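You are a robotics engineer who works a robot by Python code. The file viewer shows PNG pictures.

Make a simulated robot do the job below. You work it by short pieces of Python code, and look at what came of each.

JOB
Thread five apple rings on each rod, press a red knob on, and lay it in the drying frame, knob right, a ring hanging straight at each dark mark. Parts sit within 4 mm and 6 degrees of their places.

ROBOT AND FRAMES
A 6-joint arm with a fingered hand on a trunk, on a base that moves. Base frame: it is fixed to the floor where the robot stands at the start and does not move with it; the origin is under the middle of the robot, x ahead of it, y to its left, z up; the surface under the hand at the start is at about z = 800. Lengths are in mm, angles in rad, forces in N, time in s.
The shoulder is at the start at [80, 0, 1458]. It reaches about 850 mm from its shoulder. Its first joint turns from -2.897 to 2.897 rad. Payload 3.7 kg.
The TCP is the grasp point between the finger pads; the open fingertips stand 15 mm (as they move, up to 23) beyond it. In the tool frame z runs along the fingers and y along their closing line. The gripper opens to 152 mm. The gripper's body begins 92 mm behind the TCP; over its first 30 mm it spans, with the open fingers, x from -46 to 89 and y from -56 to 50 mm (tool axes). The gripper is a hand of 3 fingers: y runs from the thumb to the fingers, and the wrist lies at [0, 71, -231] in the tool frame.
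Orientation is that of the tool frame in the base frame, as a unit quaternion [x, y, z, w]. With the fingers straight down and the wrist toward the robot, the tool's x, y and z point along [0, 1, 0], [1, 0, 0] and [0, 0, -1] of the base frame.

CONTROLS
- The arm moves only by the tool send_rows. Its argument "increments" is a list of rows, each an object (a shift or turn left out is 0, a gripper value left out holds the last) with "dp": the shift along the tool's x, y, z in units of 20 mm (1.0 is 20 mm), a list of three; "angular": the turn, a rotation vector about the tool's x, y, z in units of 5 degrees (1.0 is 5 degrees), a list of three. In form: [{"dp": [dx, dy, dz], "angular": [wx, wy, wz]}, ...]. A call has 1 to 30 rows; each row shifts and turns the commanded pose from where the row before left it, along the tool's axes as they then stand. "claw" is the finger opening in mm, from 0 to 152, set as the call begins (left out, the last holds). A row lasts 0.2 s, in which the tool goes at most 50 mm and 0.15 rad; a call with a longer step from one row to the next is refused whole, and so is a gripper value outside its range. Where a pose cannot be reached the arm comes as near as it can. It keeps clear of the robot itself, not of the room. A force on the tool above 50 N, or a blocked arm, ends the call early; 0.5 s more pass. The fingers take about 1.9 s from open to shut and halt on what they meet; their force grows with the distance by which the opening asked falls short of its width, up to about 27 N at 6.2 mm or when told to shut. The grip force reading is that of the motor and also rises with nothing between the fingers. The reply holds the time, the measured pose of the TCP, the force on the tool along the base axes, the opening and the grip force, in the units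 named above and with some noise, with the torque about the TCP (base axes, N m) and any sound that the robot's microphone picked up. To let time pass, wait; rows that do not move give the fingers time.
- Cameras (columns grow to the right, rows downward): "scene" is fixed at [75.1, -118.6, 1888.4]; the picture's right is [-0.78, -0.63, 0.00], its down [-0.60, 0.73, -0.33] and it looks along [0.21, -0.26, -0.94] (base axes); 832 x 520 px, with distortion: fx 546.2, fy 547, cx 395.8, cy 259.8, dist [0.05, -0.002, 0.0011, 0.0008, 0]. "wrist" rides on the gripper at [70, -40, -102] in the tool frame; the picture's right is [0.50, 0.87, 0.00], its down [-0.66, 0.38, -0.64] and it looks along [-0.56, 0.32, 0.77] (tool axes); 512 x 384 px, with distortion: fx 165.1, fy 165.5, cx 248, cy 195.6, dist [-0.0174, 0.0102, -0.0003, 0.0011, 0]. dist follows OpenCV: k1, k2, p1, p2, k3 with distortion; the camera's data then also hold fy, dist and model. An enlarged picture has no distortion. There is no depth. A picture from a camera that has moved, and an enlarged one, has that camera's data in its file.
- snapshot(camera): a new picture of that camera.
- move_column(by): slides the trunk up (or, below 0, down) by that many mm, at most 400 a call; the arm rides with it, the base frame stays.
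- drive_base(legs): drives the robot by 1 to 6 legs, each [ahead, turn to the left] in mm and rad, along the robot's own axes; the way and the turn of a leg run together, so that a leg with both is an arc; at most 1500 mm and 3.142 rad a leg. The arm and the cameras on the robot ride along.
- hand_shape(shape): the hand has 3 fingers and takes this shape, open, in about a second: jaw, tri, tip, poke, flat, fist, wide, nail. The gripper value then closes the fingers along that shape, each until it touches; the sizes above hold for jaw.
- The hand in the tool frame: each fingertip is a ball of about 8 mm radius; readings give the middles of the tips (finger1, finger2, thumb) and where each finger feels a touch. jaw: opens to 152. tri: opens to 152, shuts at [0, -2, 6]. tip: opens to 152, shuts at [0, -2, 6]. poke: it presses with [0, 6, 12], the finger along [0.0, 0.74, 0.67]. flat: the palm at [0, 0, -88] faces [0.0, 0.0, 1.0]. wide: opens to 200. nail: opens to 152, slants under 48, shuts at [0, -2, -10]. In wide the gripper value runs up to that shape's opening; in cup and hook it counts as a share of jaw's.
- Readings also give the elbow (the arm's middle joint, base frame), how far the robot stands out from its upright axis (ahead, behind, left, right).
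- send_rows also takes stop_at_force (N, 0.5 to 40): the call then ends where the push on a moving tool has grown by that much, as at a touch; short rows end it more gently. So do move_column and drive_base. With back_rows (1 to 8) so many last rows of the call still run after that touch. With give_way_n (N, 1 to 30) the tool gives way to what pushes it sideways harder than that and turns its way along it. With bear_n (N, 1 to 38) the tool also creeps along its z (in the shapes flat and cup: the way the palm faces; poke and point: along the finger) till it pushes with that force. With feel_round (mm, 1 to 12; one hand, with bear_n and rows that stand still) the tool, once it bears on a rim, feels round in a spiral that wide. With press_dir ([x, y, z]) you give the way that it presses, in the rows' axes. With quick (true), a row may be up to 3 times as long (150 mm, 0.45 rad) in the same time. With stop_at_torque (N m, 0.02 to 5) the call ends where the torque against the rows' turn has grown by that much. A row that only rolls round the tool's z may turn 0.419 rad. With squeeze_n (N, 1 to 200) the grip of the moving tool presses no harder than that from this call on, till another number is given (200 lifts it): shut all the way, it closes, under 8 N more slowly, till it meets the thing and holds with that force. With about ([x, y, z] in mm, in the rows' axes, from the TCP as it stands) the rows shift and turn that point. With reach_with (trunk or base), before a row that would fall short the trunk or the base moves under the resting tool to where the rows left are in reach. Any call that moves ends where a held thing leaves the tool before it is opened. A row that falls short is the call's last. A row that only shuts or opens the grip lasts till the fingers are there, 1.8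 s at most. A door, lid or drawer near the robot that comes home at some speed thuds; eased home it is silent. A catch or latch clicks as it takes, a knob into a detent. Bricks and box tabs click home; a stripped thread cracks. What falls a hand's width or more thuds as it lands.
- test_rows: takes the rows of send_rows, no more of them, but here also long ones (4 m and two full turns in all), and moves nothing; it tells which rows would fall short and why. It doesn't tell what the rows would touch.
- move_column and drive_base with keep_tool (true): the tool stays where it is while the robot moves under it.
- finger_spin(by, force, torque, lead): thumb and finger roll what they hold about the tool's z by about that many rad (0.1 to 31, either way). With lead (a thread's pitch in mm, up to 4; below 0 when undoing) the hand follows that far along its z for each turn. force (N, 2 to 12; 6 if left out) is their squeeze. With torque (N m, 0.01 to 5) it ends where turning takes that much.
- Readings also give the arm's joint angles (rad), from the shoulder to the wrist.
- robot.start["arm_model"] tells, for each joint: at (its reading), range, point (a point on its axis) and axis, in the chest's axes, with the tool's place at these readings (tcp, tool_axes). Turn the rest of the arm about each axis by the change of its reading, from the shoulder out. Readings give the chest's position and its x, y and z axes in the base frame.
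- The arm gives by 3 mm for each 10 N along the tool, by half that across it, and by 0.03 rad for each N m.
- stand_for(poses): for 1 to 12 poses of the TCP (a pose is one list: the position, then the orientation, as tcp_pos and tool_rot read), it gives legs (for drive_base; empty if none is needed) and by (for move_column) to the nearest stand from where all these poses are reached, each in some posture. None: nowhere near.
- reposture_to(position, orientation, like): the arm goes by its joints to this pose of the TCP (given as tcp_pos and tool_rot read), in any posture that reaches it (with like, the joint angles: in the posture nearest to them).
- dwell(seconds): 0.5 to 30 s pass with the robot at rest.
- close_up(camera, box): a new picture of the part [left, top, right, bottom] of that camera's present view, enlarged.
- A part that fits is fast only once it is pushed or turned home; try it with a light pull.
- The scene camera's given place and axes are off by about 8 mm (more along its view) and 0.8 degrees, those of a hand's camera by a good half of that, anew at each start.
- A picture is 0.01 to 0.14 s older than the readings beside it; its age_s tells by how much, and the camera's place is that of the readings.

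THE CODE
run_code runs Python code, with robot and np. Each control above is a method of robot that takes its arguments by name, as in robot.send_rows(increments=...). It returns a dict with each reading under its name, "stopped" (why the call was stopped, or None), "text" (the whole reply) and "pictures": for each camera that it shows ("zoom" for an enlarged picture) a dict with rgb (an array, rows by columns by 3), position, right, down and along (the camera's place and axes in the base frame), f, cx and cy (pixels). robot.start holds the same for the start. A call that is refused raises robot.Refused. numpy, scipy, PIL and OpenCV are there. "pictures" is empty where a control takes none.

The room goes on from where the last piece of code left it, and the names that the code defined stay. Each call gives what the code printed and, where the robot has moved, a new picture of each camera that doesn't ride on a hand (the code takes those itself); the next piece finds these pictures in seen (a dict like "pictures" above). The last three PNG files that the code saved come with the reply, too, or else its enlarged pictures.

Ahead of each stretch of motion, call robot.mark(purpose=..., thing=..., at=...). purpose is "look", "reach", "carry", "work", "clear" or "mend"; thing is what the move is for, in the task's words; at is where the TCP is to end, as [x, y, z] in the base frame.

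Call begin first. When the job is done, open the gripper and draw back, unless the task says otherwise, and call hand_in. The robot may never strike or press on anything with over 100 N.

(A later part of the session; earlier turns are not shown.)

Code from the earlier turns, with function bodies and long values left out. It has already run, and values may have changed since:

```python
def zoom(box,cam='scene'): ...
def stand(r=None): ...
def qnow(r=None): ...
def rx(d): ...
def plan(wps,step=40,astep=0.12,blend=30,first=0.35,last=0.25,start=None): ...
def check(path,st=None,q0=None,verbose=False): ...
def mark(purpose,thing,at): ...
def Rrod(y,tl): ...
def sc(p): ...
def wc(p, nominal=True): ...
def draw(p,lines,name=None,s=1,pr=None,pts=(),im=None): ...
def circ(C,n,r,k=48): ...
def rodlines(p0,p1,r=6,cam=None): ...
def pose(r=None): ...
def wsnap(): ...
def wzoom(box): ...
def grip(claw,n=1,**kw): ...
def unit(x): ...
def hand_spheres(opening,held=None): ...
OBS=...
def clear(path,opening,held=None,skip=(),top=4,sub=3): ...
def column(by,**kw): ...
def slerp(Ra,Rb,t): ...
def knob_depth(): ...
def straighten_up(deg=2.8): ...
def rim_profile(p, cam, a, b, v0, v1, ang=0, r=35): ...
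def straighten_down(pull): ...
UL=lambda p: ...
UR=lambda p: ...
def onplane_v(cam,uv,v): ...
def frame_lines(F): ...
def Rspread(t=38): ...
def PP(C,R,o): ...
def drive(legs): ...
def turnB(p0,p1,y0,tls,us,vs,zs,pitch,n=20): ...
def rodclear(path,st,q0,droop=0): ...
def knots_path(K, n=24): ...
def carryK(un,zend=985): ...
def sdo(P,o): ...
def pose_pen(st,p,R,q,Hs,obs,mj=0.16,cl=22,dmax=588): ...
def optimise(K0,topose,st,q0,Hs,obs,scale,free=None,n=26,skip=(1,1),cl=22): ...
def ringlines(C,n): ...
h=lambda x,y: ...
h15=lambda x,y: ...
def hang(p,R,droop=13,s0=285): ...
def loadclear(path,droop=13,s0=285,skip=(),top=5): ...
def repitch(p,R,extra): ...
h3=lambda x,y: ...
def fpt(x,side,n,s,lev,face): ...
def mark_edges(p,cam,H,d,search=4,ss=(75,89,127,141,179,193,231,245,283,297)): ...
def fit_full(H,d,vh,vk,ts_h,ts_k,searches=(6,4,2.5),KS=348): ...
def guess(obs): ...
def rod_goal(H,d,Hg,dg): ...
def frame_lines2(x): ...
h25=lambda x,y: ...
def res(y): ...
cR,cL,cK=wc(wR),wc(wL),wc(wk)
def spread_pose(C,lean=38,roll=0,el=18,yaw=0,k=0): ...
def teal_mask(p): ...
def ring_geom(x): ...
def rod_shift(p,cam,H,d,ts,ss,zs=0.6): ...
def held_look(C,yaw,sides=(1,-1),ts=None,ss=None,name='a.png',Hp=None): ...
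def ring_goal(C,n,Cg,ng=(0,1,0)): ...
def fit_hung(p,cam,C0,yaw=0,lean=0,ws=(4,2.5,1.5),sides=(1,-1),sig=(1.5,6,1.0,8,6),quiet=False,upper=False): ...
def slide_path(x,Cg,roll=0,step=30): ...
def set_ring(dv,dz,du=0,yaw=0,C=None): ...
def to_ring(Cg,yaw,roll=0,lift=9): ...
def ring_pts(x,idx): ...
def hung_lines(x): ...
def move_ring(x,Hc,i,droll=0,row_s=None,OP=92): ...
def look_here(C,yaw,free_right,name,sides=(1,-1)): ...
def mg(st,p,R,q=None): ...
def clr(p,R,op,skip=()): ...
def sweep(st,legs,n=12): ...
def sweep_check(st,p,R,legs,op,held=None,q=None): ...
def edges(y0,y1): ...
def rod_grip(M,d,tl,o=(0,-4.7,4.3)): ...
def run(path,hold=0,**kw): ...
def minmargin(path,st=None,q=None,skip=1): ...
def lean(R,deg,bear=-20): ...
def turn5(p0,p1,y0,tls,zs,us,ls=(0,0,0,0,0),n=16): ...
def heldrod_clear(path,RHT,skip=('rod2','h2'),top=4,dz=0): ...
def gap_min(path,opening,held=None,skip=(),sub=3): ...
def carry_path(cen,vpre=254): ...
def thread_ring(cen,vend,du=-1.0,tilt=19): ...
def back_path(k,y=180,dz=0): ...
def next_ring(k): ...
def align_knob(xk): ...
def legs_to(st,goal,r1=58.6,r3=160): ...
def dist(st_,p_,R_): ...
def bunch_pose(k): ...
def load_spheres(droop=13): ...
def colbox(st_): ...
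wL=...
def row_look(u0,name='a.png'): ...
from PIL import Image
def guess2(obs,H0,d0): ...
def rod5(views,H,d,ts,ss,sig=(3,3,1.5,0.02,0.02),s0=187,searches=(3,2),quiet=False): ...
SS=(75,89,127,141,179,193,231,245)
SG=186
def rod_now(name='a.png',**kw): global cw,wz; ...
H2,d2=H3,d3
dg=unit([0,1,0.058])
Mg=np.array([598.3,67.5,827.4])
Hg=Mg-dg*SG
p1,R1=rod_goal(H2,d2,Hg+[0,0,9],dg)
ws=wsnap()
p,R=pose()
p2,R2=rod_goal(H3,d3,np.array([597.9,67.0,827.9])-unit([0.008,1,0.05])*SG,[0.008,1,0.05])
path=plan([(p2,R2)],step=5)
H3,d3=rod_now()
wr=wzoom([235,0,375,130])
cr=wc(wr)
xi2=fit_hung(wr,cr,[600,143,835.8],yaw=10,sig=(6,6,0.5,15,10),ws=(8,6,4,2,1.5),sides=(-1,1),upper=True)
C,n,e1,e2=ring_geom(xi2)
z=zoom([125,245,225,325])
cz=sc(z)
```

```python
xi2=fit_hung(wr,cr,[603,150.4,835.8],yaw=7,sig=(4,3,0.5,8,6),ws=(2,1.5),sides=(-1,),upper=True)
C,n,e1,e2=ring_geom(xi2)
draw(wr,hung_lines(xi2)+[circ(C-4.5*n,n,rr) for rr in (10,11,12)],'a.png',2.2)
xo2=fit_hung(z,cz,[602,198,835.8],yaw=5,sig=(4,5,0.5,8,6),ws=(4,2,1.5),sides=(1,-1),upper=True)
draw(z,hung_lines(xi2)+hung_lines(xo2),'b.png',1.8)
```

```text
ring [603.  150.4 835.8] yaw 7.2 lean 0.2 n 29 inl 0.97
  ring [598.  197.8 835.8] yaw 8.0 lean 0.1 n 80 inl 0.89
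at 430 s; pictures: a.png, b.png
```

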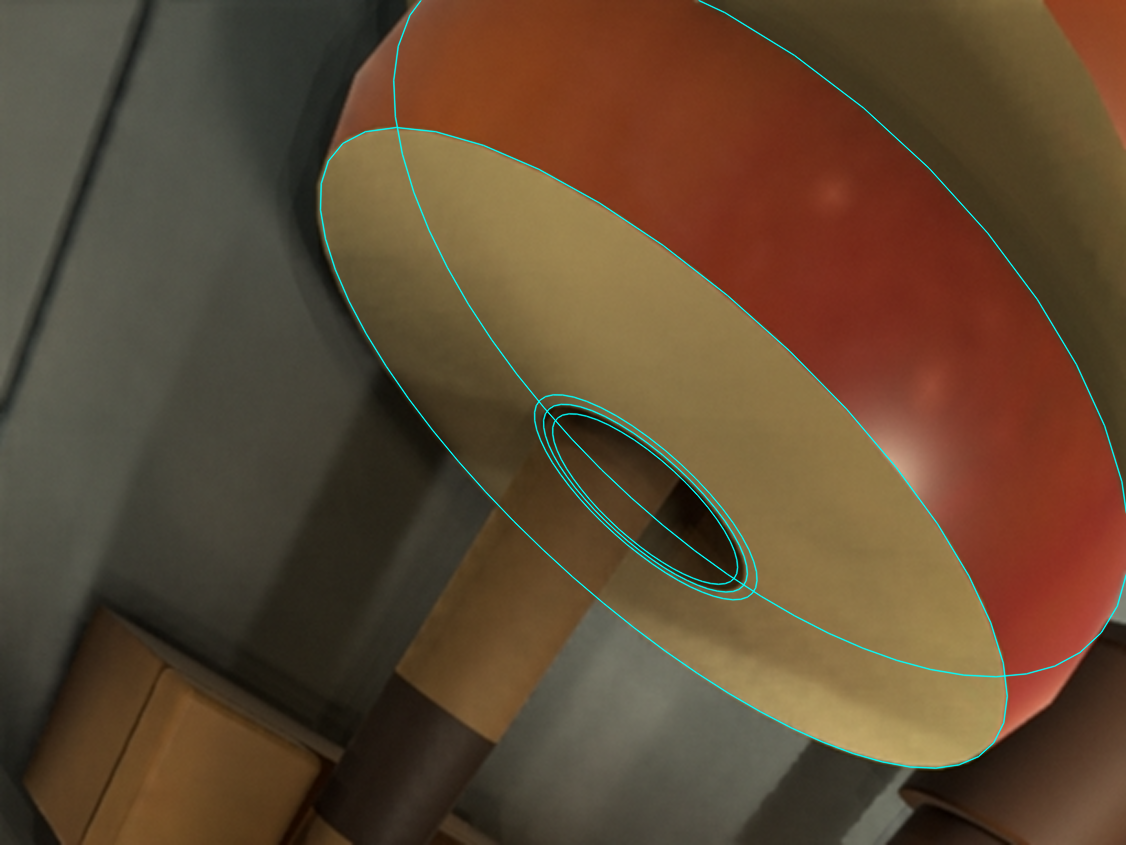

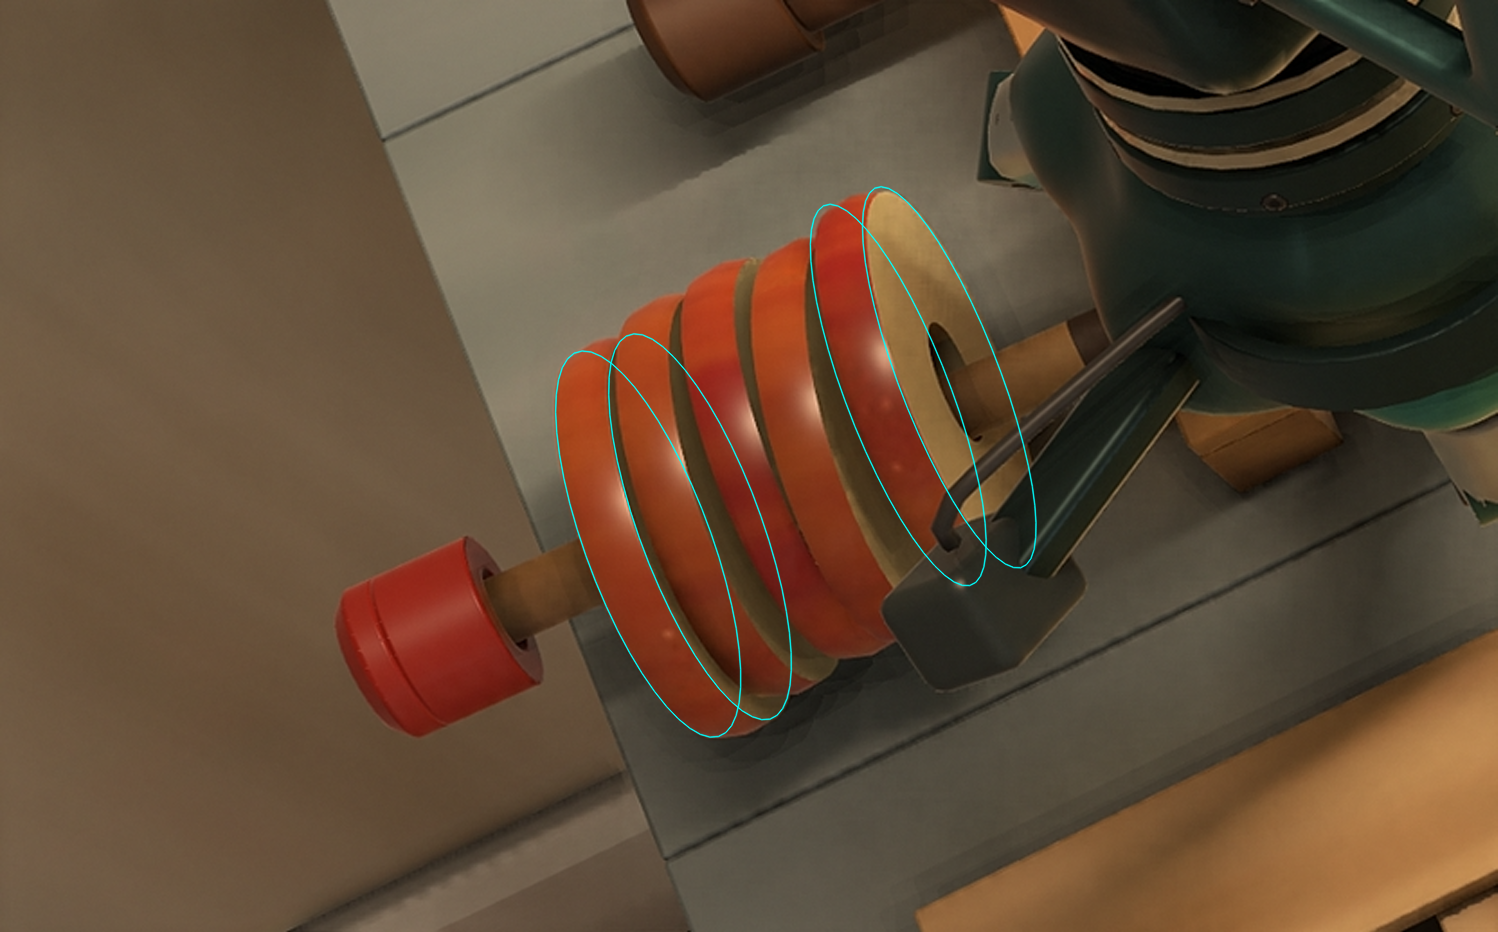

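```python
H2,d2=np.array([599.3,-119,814.8]),unit([0,1,0.066])
OBS['work']=('c',H2,H2+d2*364,6); OBS['wk']=('c',H2+d2*349,H2+d2*373,14)
OBS['bunch']=('c',np.array([602.5,146,835.8]),np.array([598.5,202.3,835.8]),35)
Rb=Rrod(2,21); PINCH=np.array([600.3,174.0,844.3]); pb=PINCH-Rb@[0,16.7,6]; print(pb)
st=stand()
for dz in (60,70,75,80):
    s2=(st[0],st[1],st[2],st[3]-dz); print(dz,dist(s2,pb,Rb),mg(s2,pb,Rb,qnow()))
Hs=hand_spheres(76); P=pb+Hs[:,:3]@Rb.T
print(sorted([(round(float((sdo(P,o)-Hs[:,3]).min()),1),n,int(np.argmin(sdo(P,o)-Hs[:,3]))) for n,o in OBS.items()])[:7])
p,R=pose(); ph=pb+[0,0,72]
path=plan([(p-R[:,2]*26,R),(p+[-14,30,72],slerp(R,Rb,0.5)),(ph,Rb)],step=35,blend=25); check(path); clear(path[:3],28,top=5); clear(path[2:],76,top=5)
print([np.round(x[0]) for x in path])
```

```text
[582.57 173.38 843.92]
60 601 0.3
70 598 0.24
75 596 0.21
80 594 0.19
[(-4.3, 'work', 0), (1.7, 'bunch', 0), (2.0, 'wk', 1), (7.9, 'slat2', 13), (11.5, 'table', 12), (16.1, 'barL', 6), (49.0, 'strip', 6)]
rows 7 margin 0.02 at (3, [-41, 37, 63, 16, -114, 40]) elbow z 1114 min elbow bend 0.61 max dq 0.16 end q [ -50.   54.   35.   13. -102.   45.]
  clear [('work', (0.6, 0, 6)), ('barL', (1.2, 0, 0)), ('table', (10.9, 0, 12)), ('strip', (16.0, 0, 6)), ('slat2', (25.8, 0, 14))]
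  clear [('bunch', (22.7, 0, 0)), ('barL', (27.3, 0, 12)), ('work', (29.1, 0, 6)), ('slat2', (33.1, 0, 12)), ('table', (36.0, 0, 12))]
[array([602.,  66., 834.]), array([598.,  65., 845.]), array([593.,  70., 867.]), array([589.,  89., 895.]), array([587., 118., 909.]), array([585., 147., 913.]), array([583., 165., 915.]), array([583., 173., 916.])]
at 430 s; pictures: none, as the robot has not moved
```

```python
path=plan([(p-R[:,2]*24,slerp(R,Rrod(0,26),0.45)),(p+[-14,38,66],Rrod(1,27)),(ph,Rb)],step=35,blend=25); check(path); clear(path[:3],28,top=4); clear(path[2:],76,top=4)
print([np.round(x[0]) for x in path], [dist(st,*x) for x in path])
```

```text
rows 7 margin 0.08 at (3, [-44, 35, 65, 10, -110, 42]) elbow z 1109 min elbow bend 0.61 max dq 0.18 end q [ -50.   54.   35.   13. -102.   45.]
  clear [('work', (0.6, 0, 6)), ('barL', (1.2, 0, 0)), ('table', (10.9, 0, 12)), ('strip', (16.0, 0, 6))]
  clear [('bunch', (16.7, 0, 0)), ('barL', (23.1, 0, 12)), ('work', (28.3, 0, 0)), ('slat2', (28.9, 0, 13))]
[array([602.,  66., 834.]), array([599.,  65., 845.]), array([593.,  72., 865.]), array([590.,  94., 889.]), array([587., 121., 904.]), array([585., 148., 910.]), array([583., 166., 914.]), array([583., 173., 916.])] [577, 566, 553, 548, 559, 578, 591, 597]
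at 430 s; pictures: none, as the robot has not moved
```

```python
mark('mend','rod with its five apple rings',pb)
r=run(path[:3])
r=run(path[2:],hold=1,claw=76.)
wz=wzoom([150,50,370,215]); cw=wc(wz)
xo3=fit_hung(wz,cw,xo2[:3],yaw=8,sig=(3,3,0.5,6,4),ws=(3,2,1.5),sides=(1,),upper=True)
xi3=fit_hung(wz,cw,xi2[:3],yaw=7,sig=(3,3,0.5,6,4),ws=(3,2,1.5),sides=(-1,),upper=True)
draw(wz,hung_lines(xo3)+hung_lines(xi3)+rodlines(H2,H2+d2*364,6,cw),'a.png',2.5)
```

```text
t 430.6 p [593.42  72.14 865.46] z [ 0.39  0.05 -0.92] y [ 0.92 -0.    0.39] F [-0.71 -0.63  0.1 ] M [-0.03  0.01  0.  ] gap 28.4 grip 0.1 stopped None
   err [0.74 0.96 0.87] [0.12 0.06 0.39]
t 432.2 p [582.51 173.72 916.3 ] z [ 0.36  0.02 -0.93] y [0.93 0.04 0.36] F [-0.59  0.62  0.7 ] M [-0.04 -0.01 -0.03] gap 75.5 grip 0.0 stopped None
   err [-0.18  0.97  1.09] [0.08 0.08 0.36]
  ring [597.6 198.5 835.8] yaw 7.3 lean 0.0 n 32 inl 1.0
  ring [603.5 149.3 835.9] yaw 5.3 lean -0.7 n 28 inl 0.67
at 432 s; pictures: scene, a.png
```

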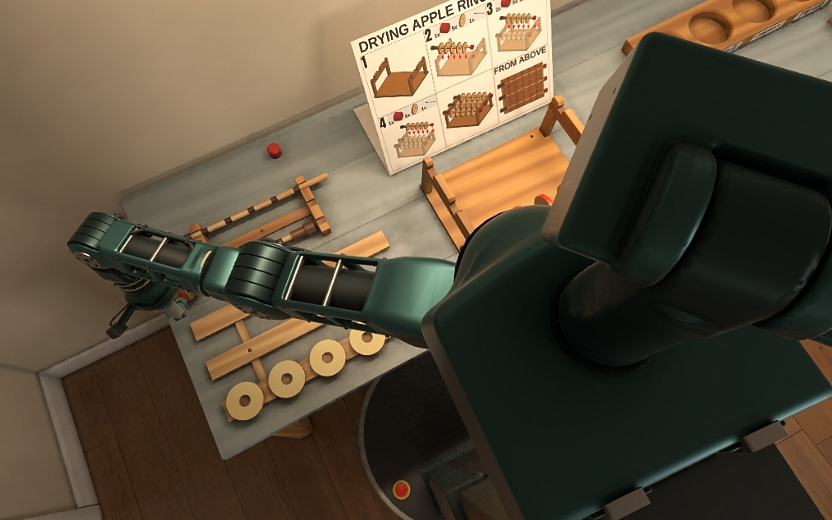

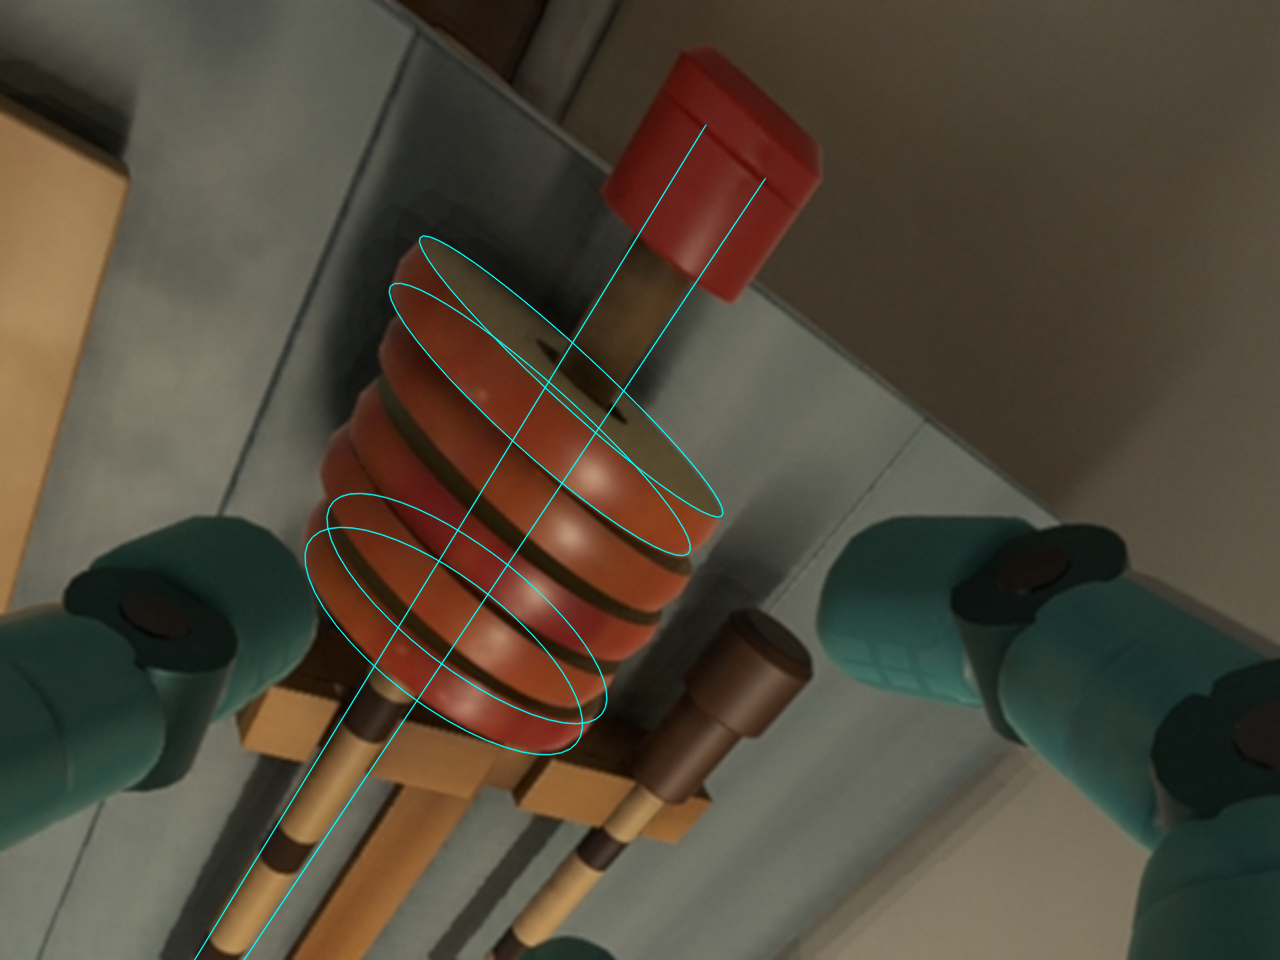

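```python
r=column(-68,stop_at_force=4)
def row_look2(xo,xi,name='a.png',box=[170,70,390,235]):
    global wz,cw
    wz=wzoom(box); cw=wc(wz); p,R=pose()
    a=fit_hung(wz,cw,xo[:3],yaw=xo[3],lean=xo[4],sig=(4,5,0.7,8,6),ws=(4,3,2,1.5),sides=(1,))
    b=fit_hung(wz,cw,xi[:3],yaw=xi[3],lean=xi[4],sig=(4,2,0.5,5,3),ws=(3,2,1.5),sides=(-1,),upper=True); print('  in tool',R.T@(a[:3]-p),R.T@(b[:3]-p))
    C,n,_,_=ring_geom(a)
    draw(wz,hung_lines(a)+hung_lines(b)+[circ(C+4.5*n,n,11)],name,2.5); return a,b
xo3,xi3=row_look2(xo3,xi2)
```

```text
t 436.9 p [582.3  173.83 848.6 ] z [ 0.36  0.02 -0.93] y [0.93 0.04 0.36] F [ 0.25  0.43 -0.1 ] M [ 0.    0.   -0.01] gap 75.5 grip 0.0 stopped None
   stand [  97.2  -220.87   -0.06 1307.2 ]
  ring [597.9 198.2 835. ] yaw 7.4 lean -0.0 n 73 inl 0.95
  ring [603.5 150.  836. ] yaw 2.2 lean -3.6 n 26 inl 0.94
  in tool [23.68 10.57 18.69] [-24.69  14.37  18.94]
at 437 s; pictures: scene, a.png
```

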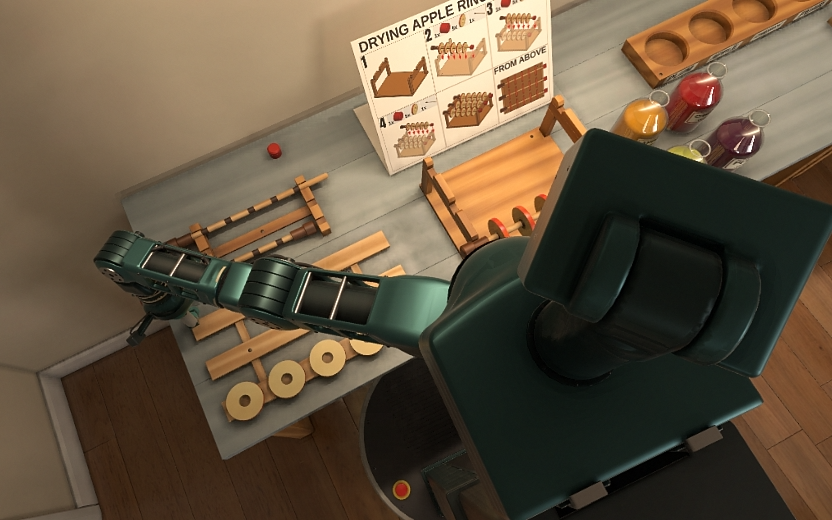

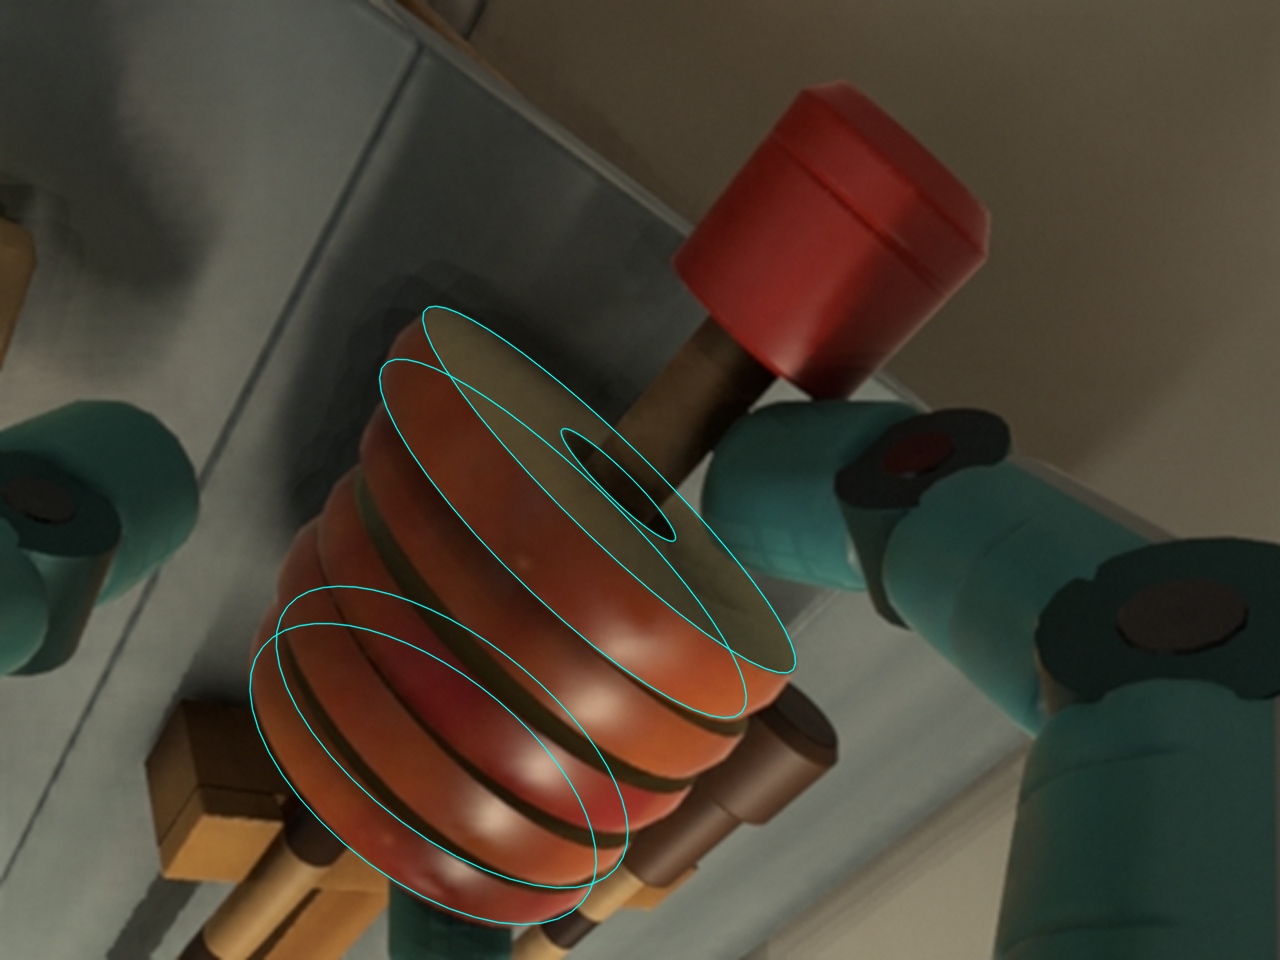

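```python
p,R=pose(); pn=p+R@[-6.0,-0.9,4.4]; print(pn,dist(stand(),pn,R))
path=[(p+(pn-p)*t,R) for t in (0,0.2,0.45,0.75,1.0)]
r=run(path,hold=4,claw=46.,squeeze_n=4)
print(r['fingertips'])
xo3,xi3=row_look2([*(pn+R@[18.5,12,14.4]),0,0],[*(pn+R@[-18.5,14,14.4]),0,0])
```

```text
[583.28 167.87 844.17] 596
t 438.6 p [582.86 168.11 844.66] z [ 0.36  0.02 -0.93] y [0.93 0.04 0.36] F [-0.79  0.31  2.  ] M [-0.04 -0.04  0.  ] gap 51.9 grip 4.2 stopped None
   mean force: [0.39, 0.53, 2.15] | touch: [[23.5, 15.2, 7.2], [-25.3, 15.5, 8.2], [-1.1, -24.8, 5.1]]
   err [-1.2   0.7   1.42] [-0.02 -0.13 -0.04]
[[28.9, 16.1, 4.8], [-28.5, 16.0, 5.1], [-0.1, -32.0, 5.3]]
  ring [595.  189.3 835.2] yaw 3.0 lean 3.9 n 63 inl 0.97
  ring [601.1 152.2 835.7] yaw -3.6 lean -0.8 n 21 inl 0.88
  in tool [20.68  8.67 13.49] [-16.69  13.12  14.7 ]
at 439 s; pictures: scene, a.png
```

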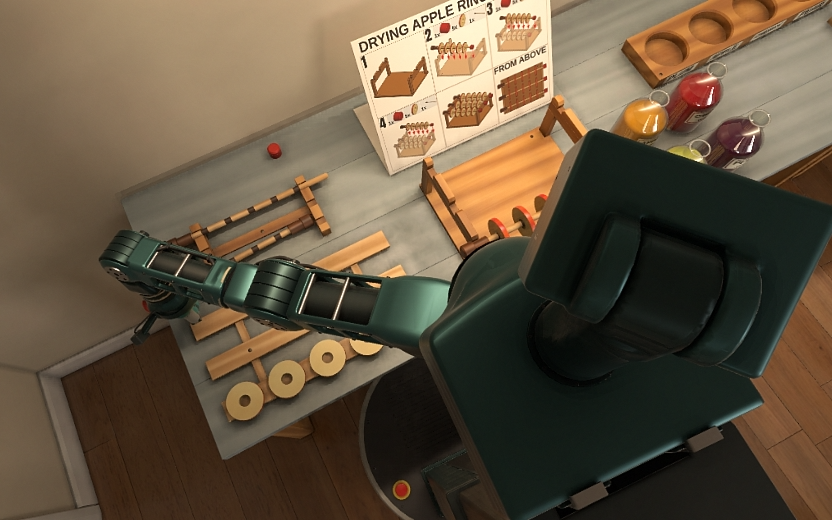

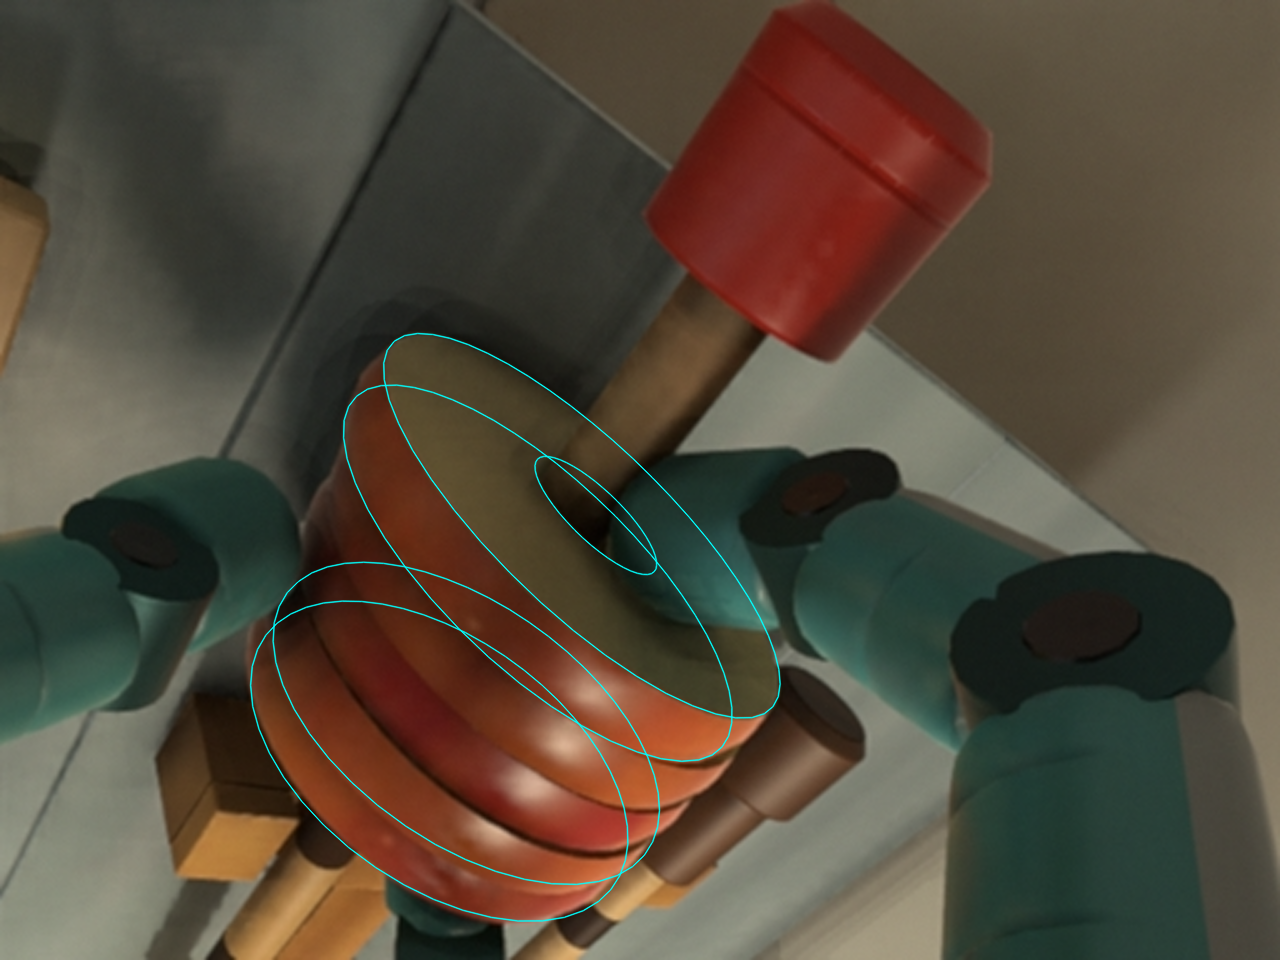

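```python
r=grip(46,n=3,squeeze_n=7)
xo3,xi3=row_look2(xo3,xi3)
```

```text
t 439.5 p [582.71 168.27 845.07] z [ 0.36  0.02 -0.93] y [0.93 0.04 0.36] F [0.67 0.72 3.  ] M [-0.03 -0.1  -0.01] gap 50.4 grip 7.2 stopped None
   mean force: [0.4, 0.67, 3.02] | touch: [[25.8, 15.2, 7.9], [-26.0, 14.2, 9.4], [-1.3, -24.2, 5.2]]
   tips [[29.4, 15.4, 6.0], [-27.2, 16.3, 4.6], [0.3, -30.1, 5.6]]
  ring [595.1 189.4 835.3] yaw 2.1 lean 3.1 n 63 inl 0.93
  ring [600.1 152.  835.8] yaw -1.8 lean -1.1 n 26 inl 0.9
  in tool [20.59  8.8  13.91] [-16.98  12.19  14.7 ]
at 440 s; pictures: scene, a.png
```

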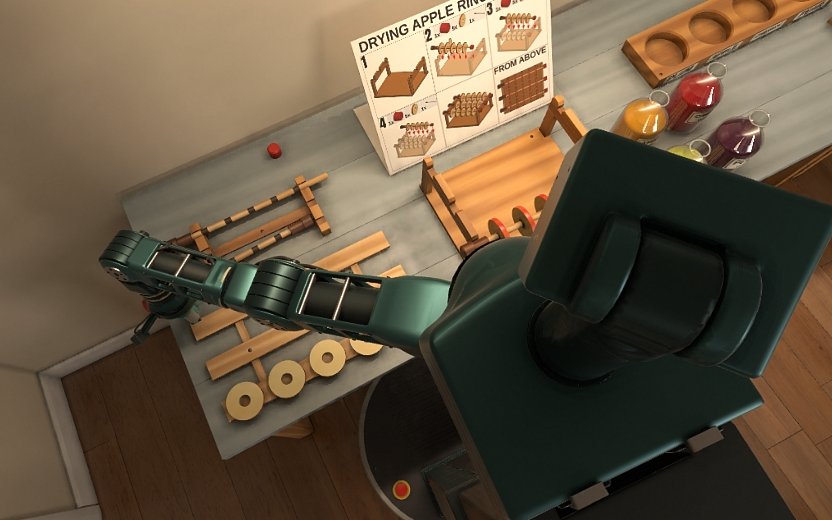

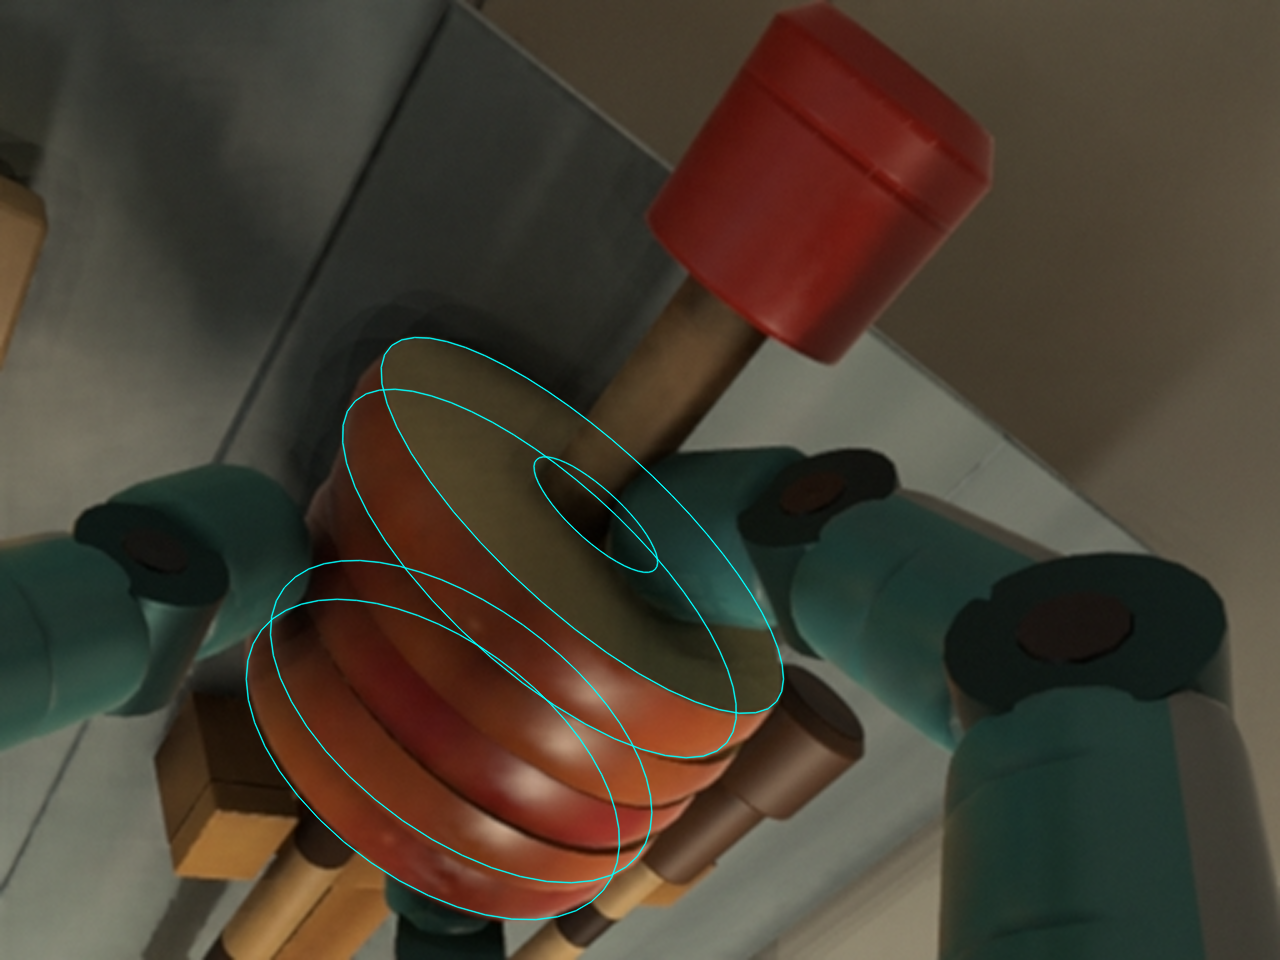

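```python
mark('carry','rod with its five apple rings',[456.6,-625,930])
p,R=pose(); to=R.T@(xo3[:3]-p); ti=R.T@(xi3[:3]-p)
r=column(25,stop_at_force=8)
print(r['fingertips'])
p,R=pose()
def row_tool(to,ti,xo,xi,name='a.png'):
    global wz,cw
    wz=wzoom([170,70,390,235]); cw=wc(wz); p,R=pose()
    a=fit_hung(wz,cw,p+R@to,yaw=xo[3],lean=xo[4],sig=(4,4,4,8,8),ws=(4,3,2,1.5),sides=(1,))
    b=fit_hung(wz,cw,p+R@ti,yaw=xi[3],lean=xi[4],sig=(3,1.5,3,5,5),ws=(3,2,1.5),sides=(-1,),upper=True); print('  in tool',R.T@(a[:3]-p),R.T@(b[:3]-p))
    C,n,_,_=ring_geom(a)
    draw(wz,hung_lines(a)+hung_lines(b)+[circ(C+4.5*n,n,11)],name,2.5); return a,b
xo4,xi4=row_tool(to,ti,xo3,xi3)
```

```text
t 441.8 p [582.64 168.28 869.43] z [ 0.36  0.02 -0.93] y [0.93 0.04 0.36] F [ 0.09  0.8  -1.4 ] M [ 0.04 -0.01 -0.06] gap 49.7 grip 7.0 stopped None
   touch: [[23.8, 15.0, 6.9], [-22.2, 16.7, 4.5], [-0.8, -24.0, 6.0]]
   stand [  97.21 -219.12   -0.06 1327.5 ]
[[28.0, 16.1, 6.3], [-27.2, 16.3, 4.6], [0.3, -30.1, 5.6]]
  ring [594.4 189.5 860.5] yaw 2.2 lean 2.4 n 58 inl 0.92
  ring [599.1 152.1 858.9] yaw 0.6 lean 1.0 n 21 inl 0.92
  in tool [20.73  8.53 12.91] [-16.88  11.01  15.41]
at 442 s; pictures: scene, a.png
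```

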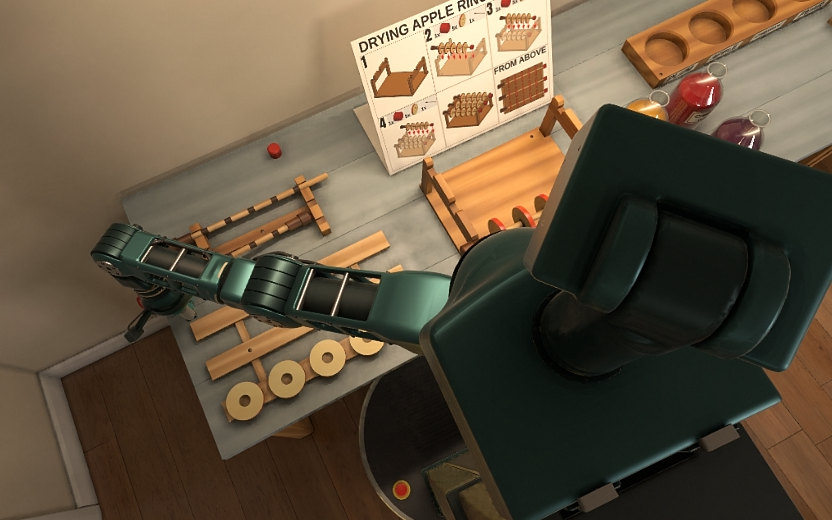

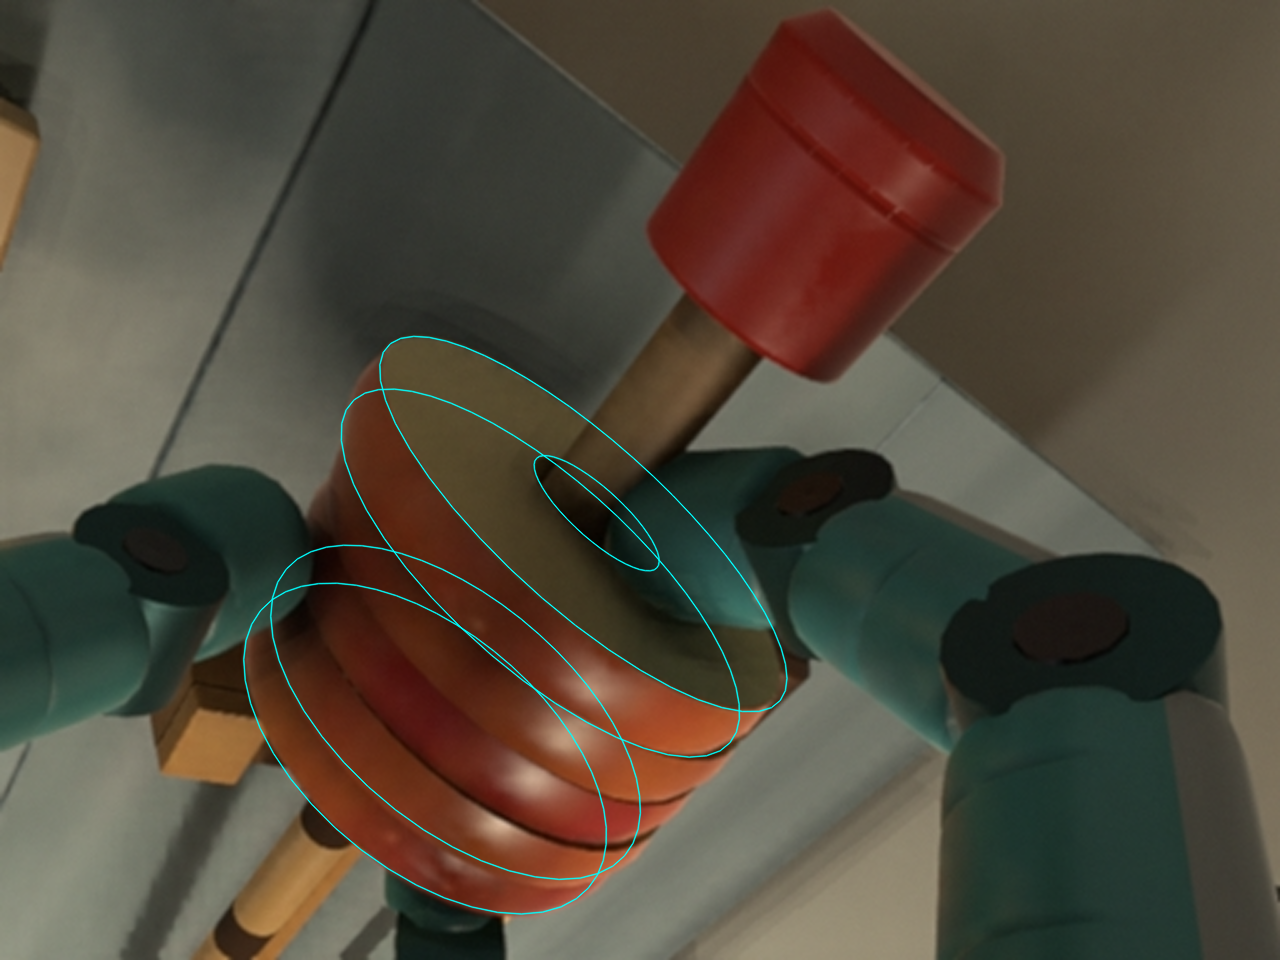

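```python
def held_rod(H,d,name='b.png',bh=[195,170,265,250],bk=[255,65,375,165],s0=290):
    global wL,cL,wk_,cK
    wL=wzoom(bh); cL=wc(wL); wk_=wzoom(bk); cK=wc(wk_)
    H,d=fit_full(H,d,(wL,cL),(wk_,cK),np.r_[60:72:4,92:124:4,144:176:4,196:228:3],np.arange(325,345,2.),KS=349)
    a=draw(wL,rodlines(H,H+d*364,6,cL)+[circ(H+d*s_,d,6) for s_ in SS],None,1.5); b=draw(wk_,rodlines(H,H+d*364,6,cK)+[circ(H+d*349,d,14),circ(H+d*373,d,11)],None,1.5)
    h=max(a.shape[0],b.shape[0]); pad=lambda x:np.pad(x,((0,h-x.shape[0]),(0,0),(0,0)))
    Image.fromarray(np.hstack([pad(a),pad(b)])).save(name)
    p,R=pose(); print('  in tool: H',(R.T@(H-p)).round(1),'d',(R.T@d).round(3),'s at x=0',round(-(R.T@(H-p))[0]/(R.T@d)[0],1),'pitch',np.degrees(np.arcsin(d[2])).round(1),'skew',np.degrees(np.arctan2(d[0],abs(d[1]))).round(1)); return H,d
kk=wz['rgb'].shape[1]/1280
Hq,dq=guess2([(cw,np.array([243,938])*kk,186),(cw,np.array([335,822])*kk,238),(cw,np.array([735,305])*kk,349)],[605,-119,845],[0,1,0.03])
Hh_,dh_=held_rod(Hq,dq)
```

```text
guess [ 626.5  -118.74  821.22   -0.12    0.14] [ 0.2  0.2 -0.3 -0.2  0.   0. ]
  n 40 20 5 100 inl 0.79 H [ 623.62 -121.04  820.  ] d [-0.09  0.99  0.12] knob 0.9
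  n 42 20 22 100 inl 0.83 H [ 624.77 -120.53  818.79] d [-0.1   0.99  0.12] knob 0.7
  n 43 20 23 100 inl 0.85 H [ 624.84 -120.57  818.72] d [-0.1   0.99  0.12] knob 0.7
  in tool: H [-290.5   11.2   57.4] d [ 0.99 -0.01 -0.13] s at x=0 293.0 pitch 7.0 skew -5.6
at 442 s; pictures: b.png
```

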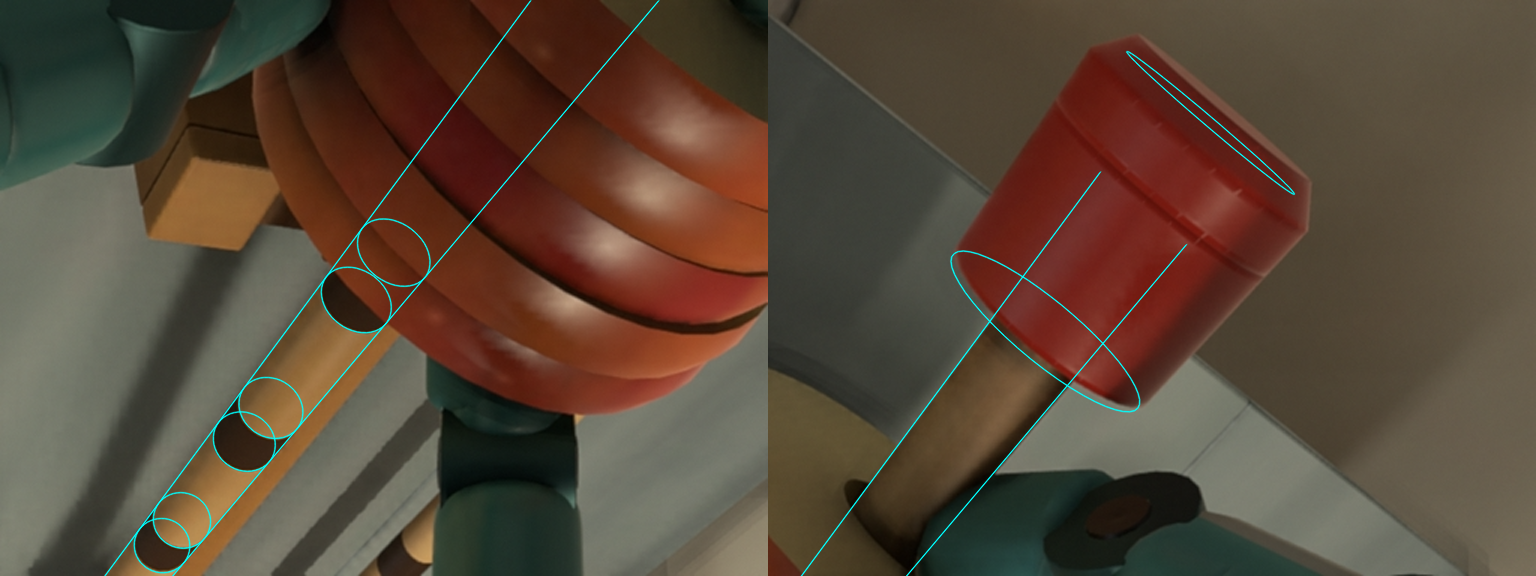

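```python
p0,R0=pose(); to=R0.T@(xo4[:3]-p0); ti=R0.T@(xi4[:3]-p0)
r=column(52)
print(r['fingertips'])
xo4,xi4=row_tool(to,ti,xo4,xi4)
p,R=pose(); Hq=Hh_+(p-p0); M_=Hq+dh_*315
best=None
wL=wzoom([195,170,265,250]); Image.fromarray(wL['rgb']).resize((896,1024)).save('c.png')
```

```text
t 443.1 p [582.99 168.07 921.17] z [ 0.36  0.02 -0.93] y [0.93 0.04 0.36] F [ 0.71 -0.13 -1.9 ] M [0.03 0.05 0.  ] gap 49.5 grip 6.9 stopped None
   touch: [[23.8, 15.4, 6.6], [-22.4, 15.6, 5.5], [-0.7, -23.9, 6.0]]
   stand [  98.68 -220.01   -0.06 1381.6 ]
[[28.0, 16.1, 6.3], [-27.6, 15.8, 6.9], [0.3, -30.1, 5.6]]
  ring [595.6 188.3 910.2] yaw 1.7 lean 3.5 n 59 inl 0.97
  ring [599.7 152.  909.9] yaw 0.8 lean 2.8 n 18 inl 0.87
  in tool [19.63  8.57 15.08] [-16.79  10.95  16.23]
at 443 s; pictures: scene, a.png, c.png
```

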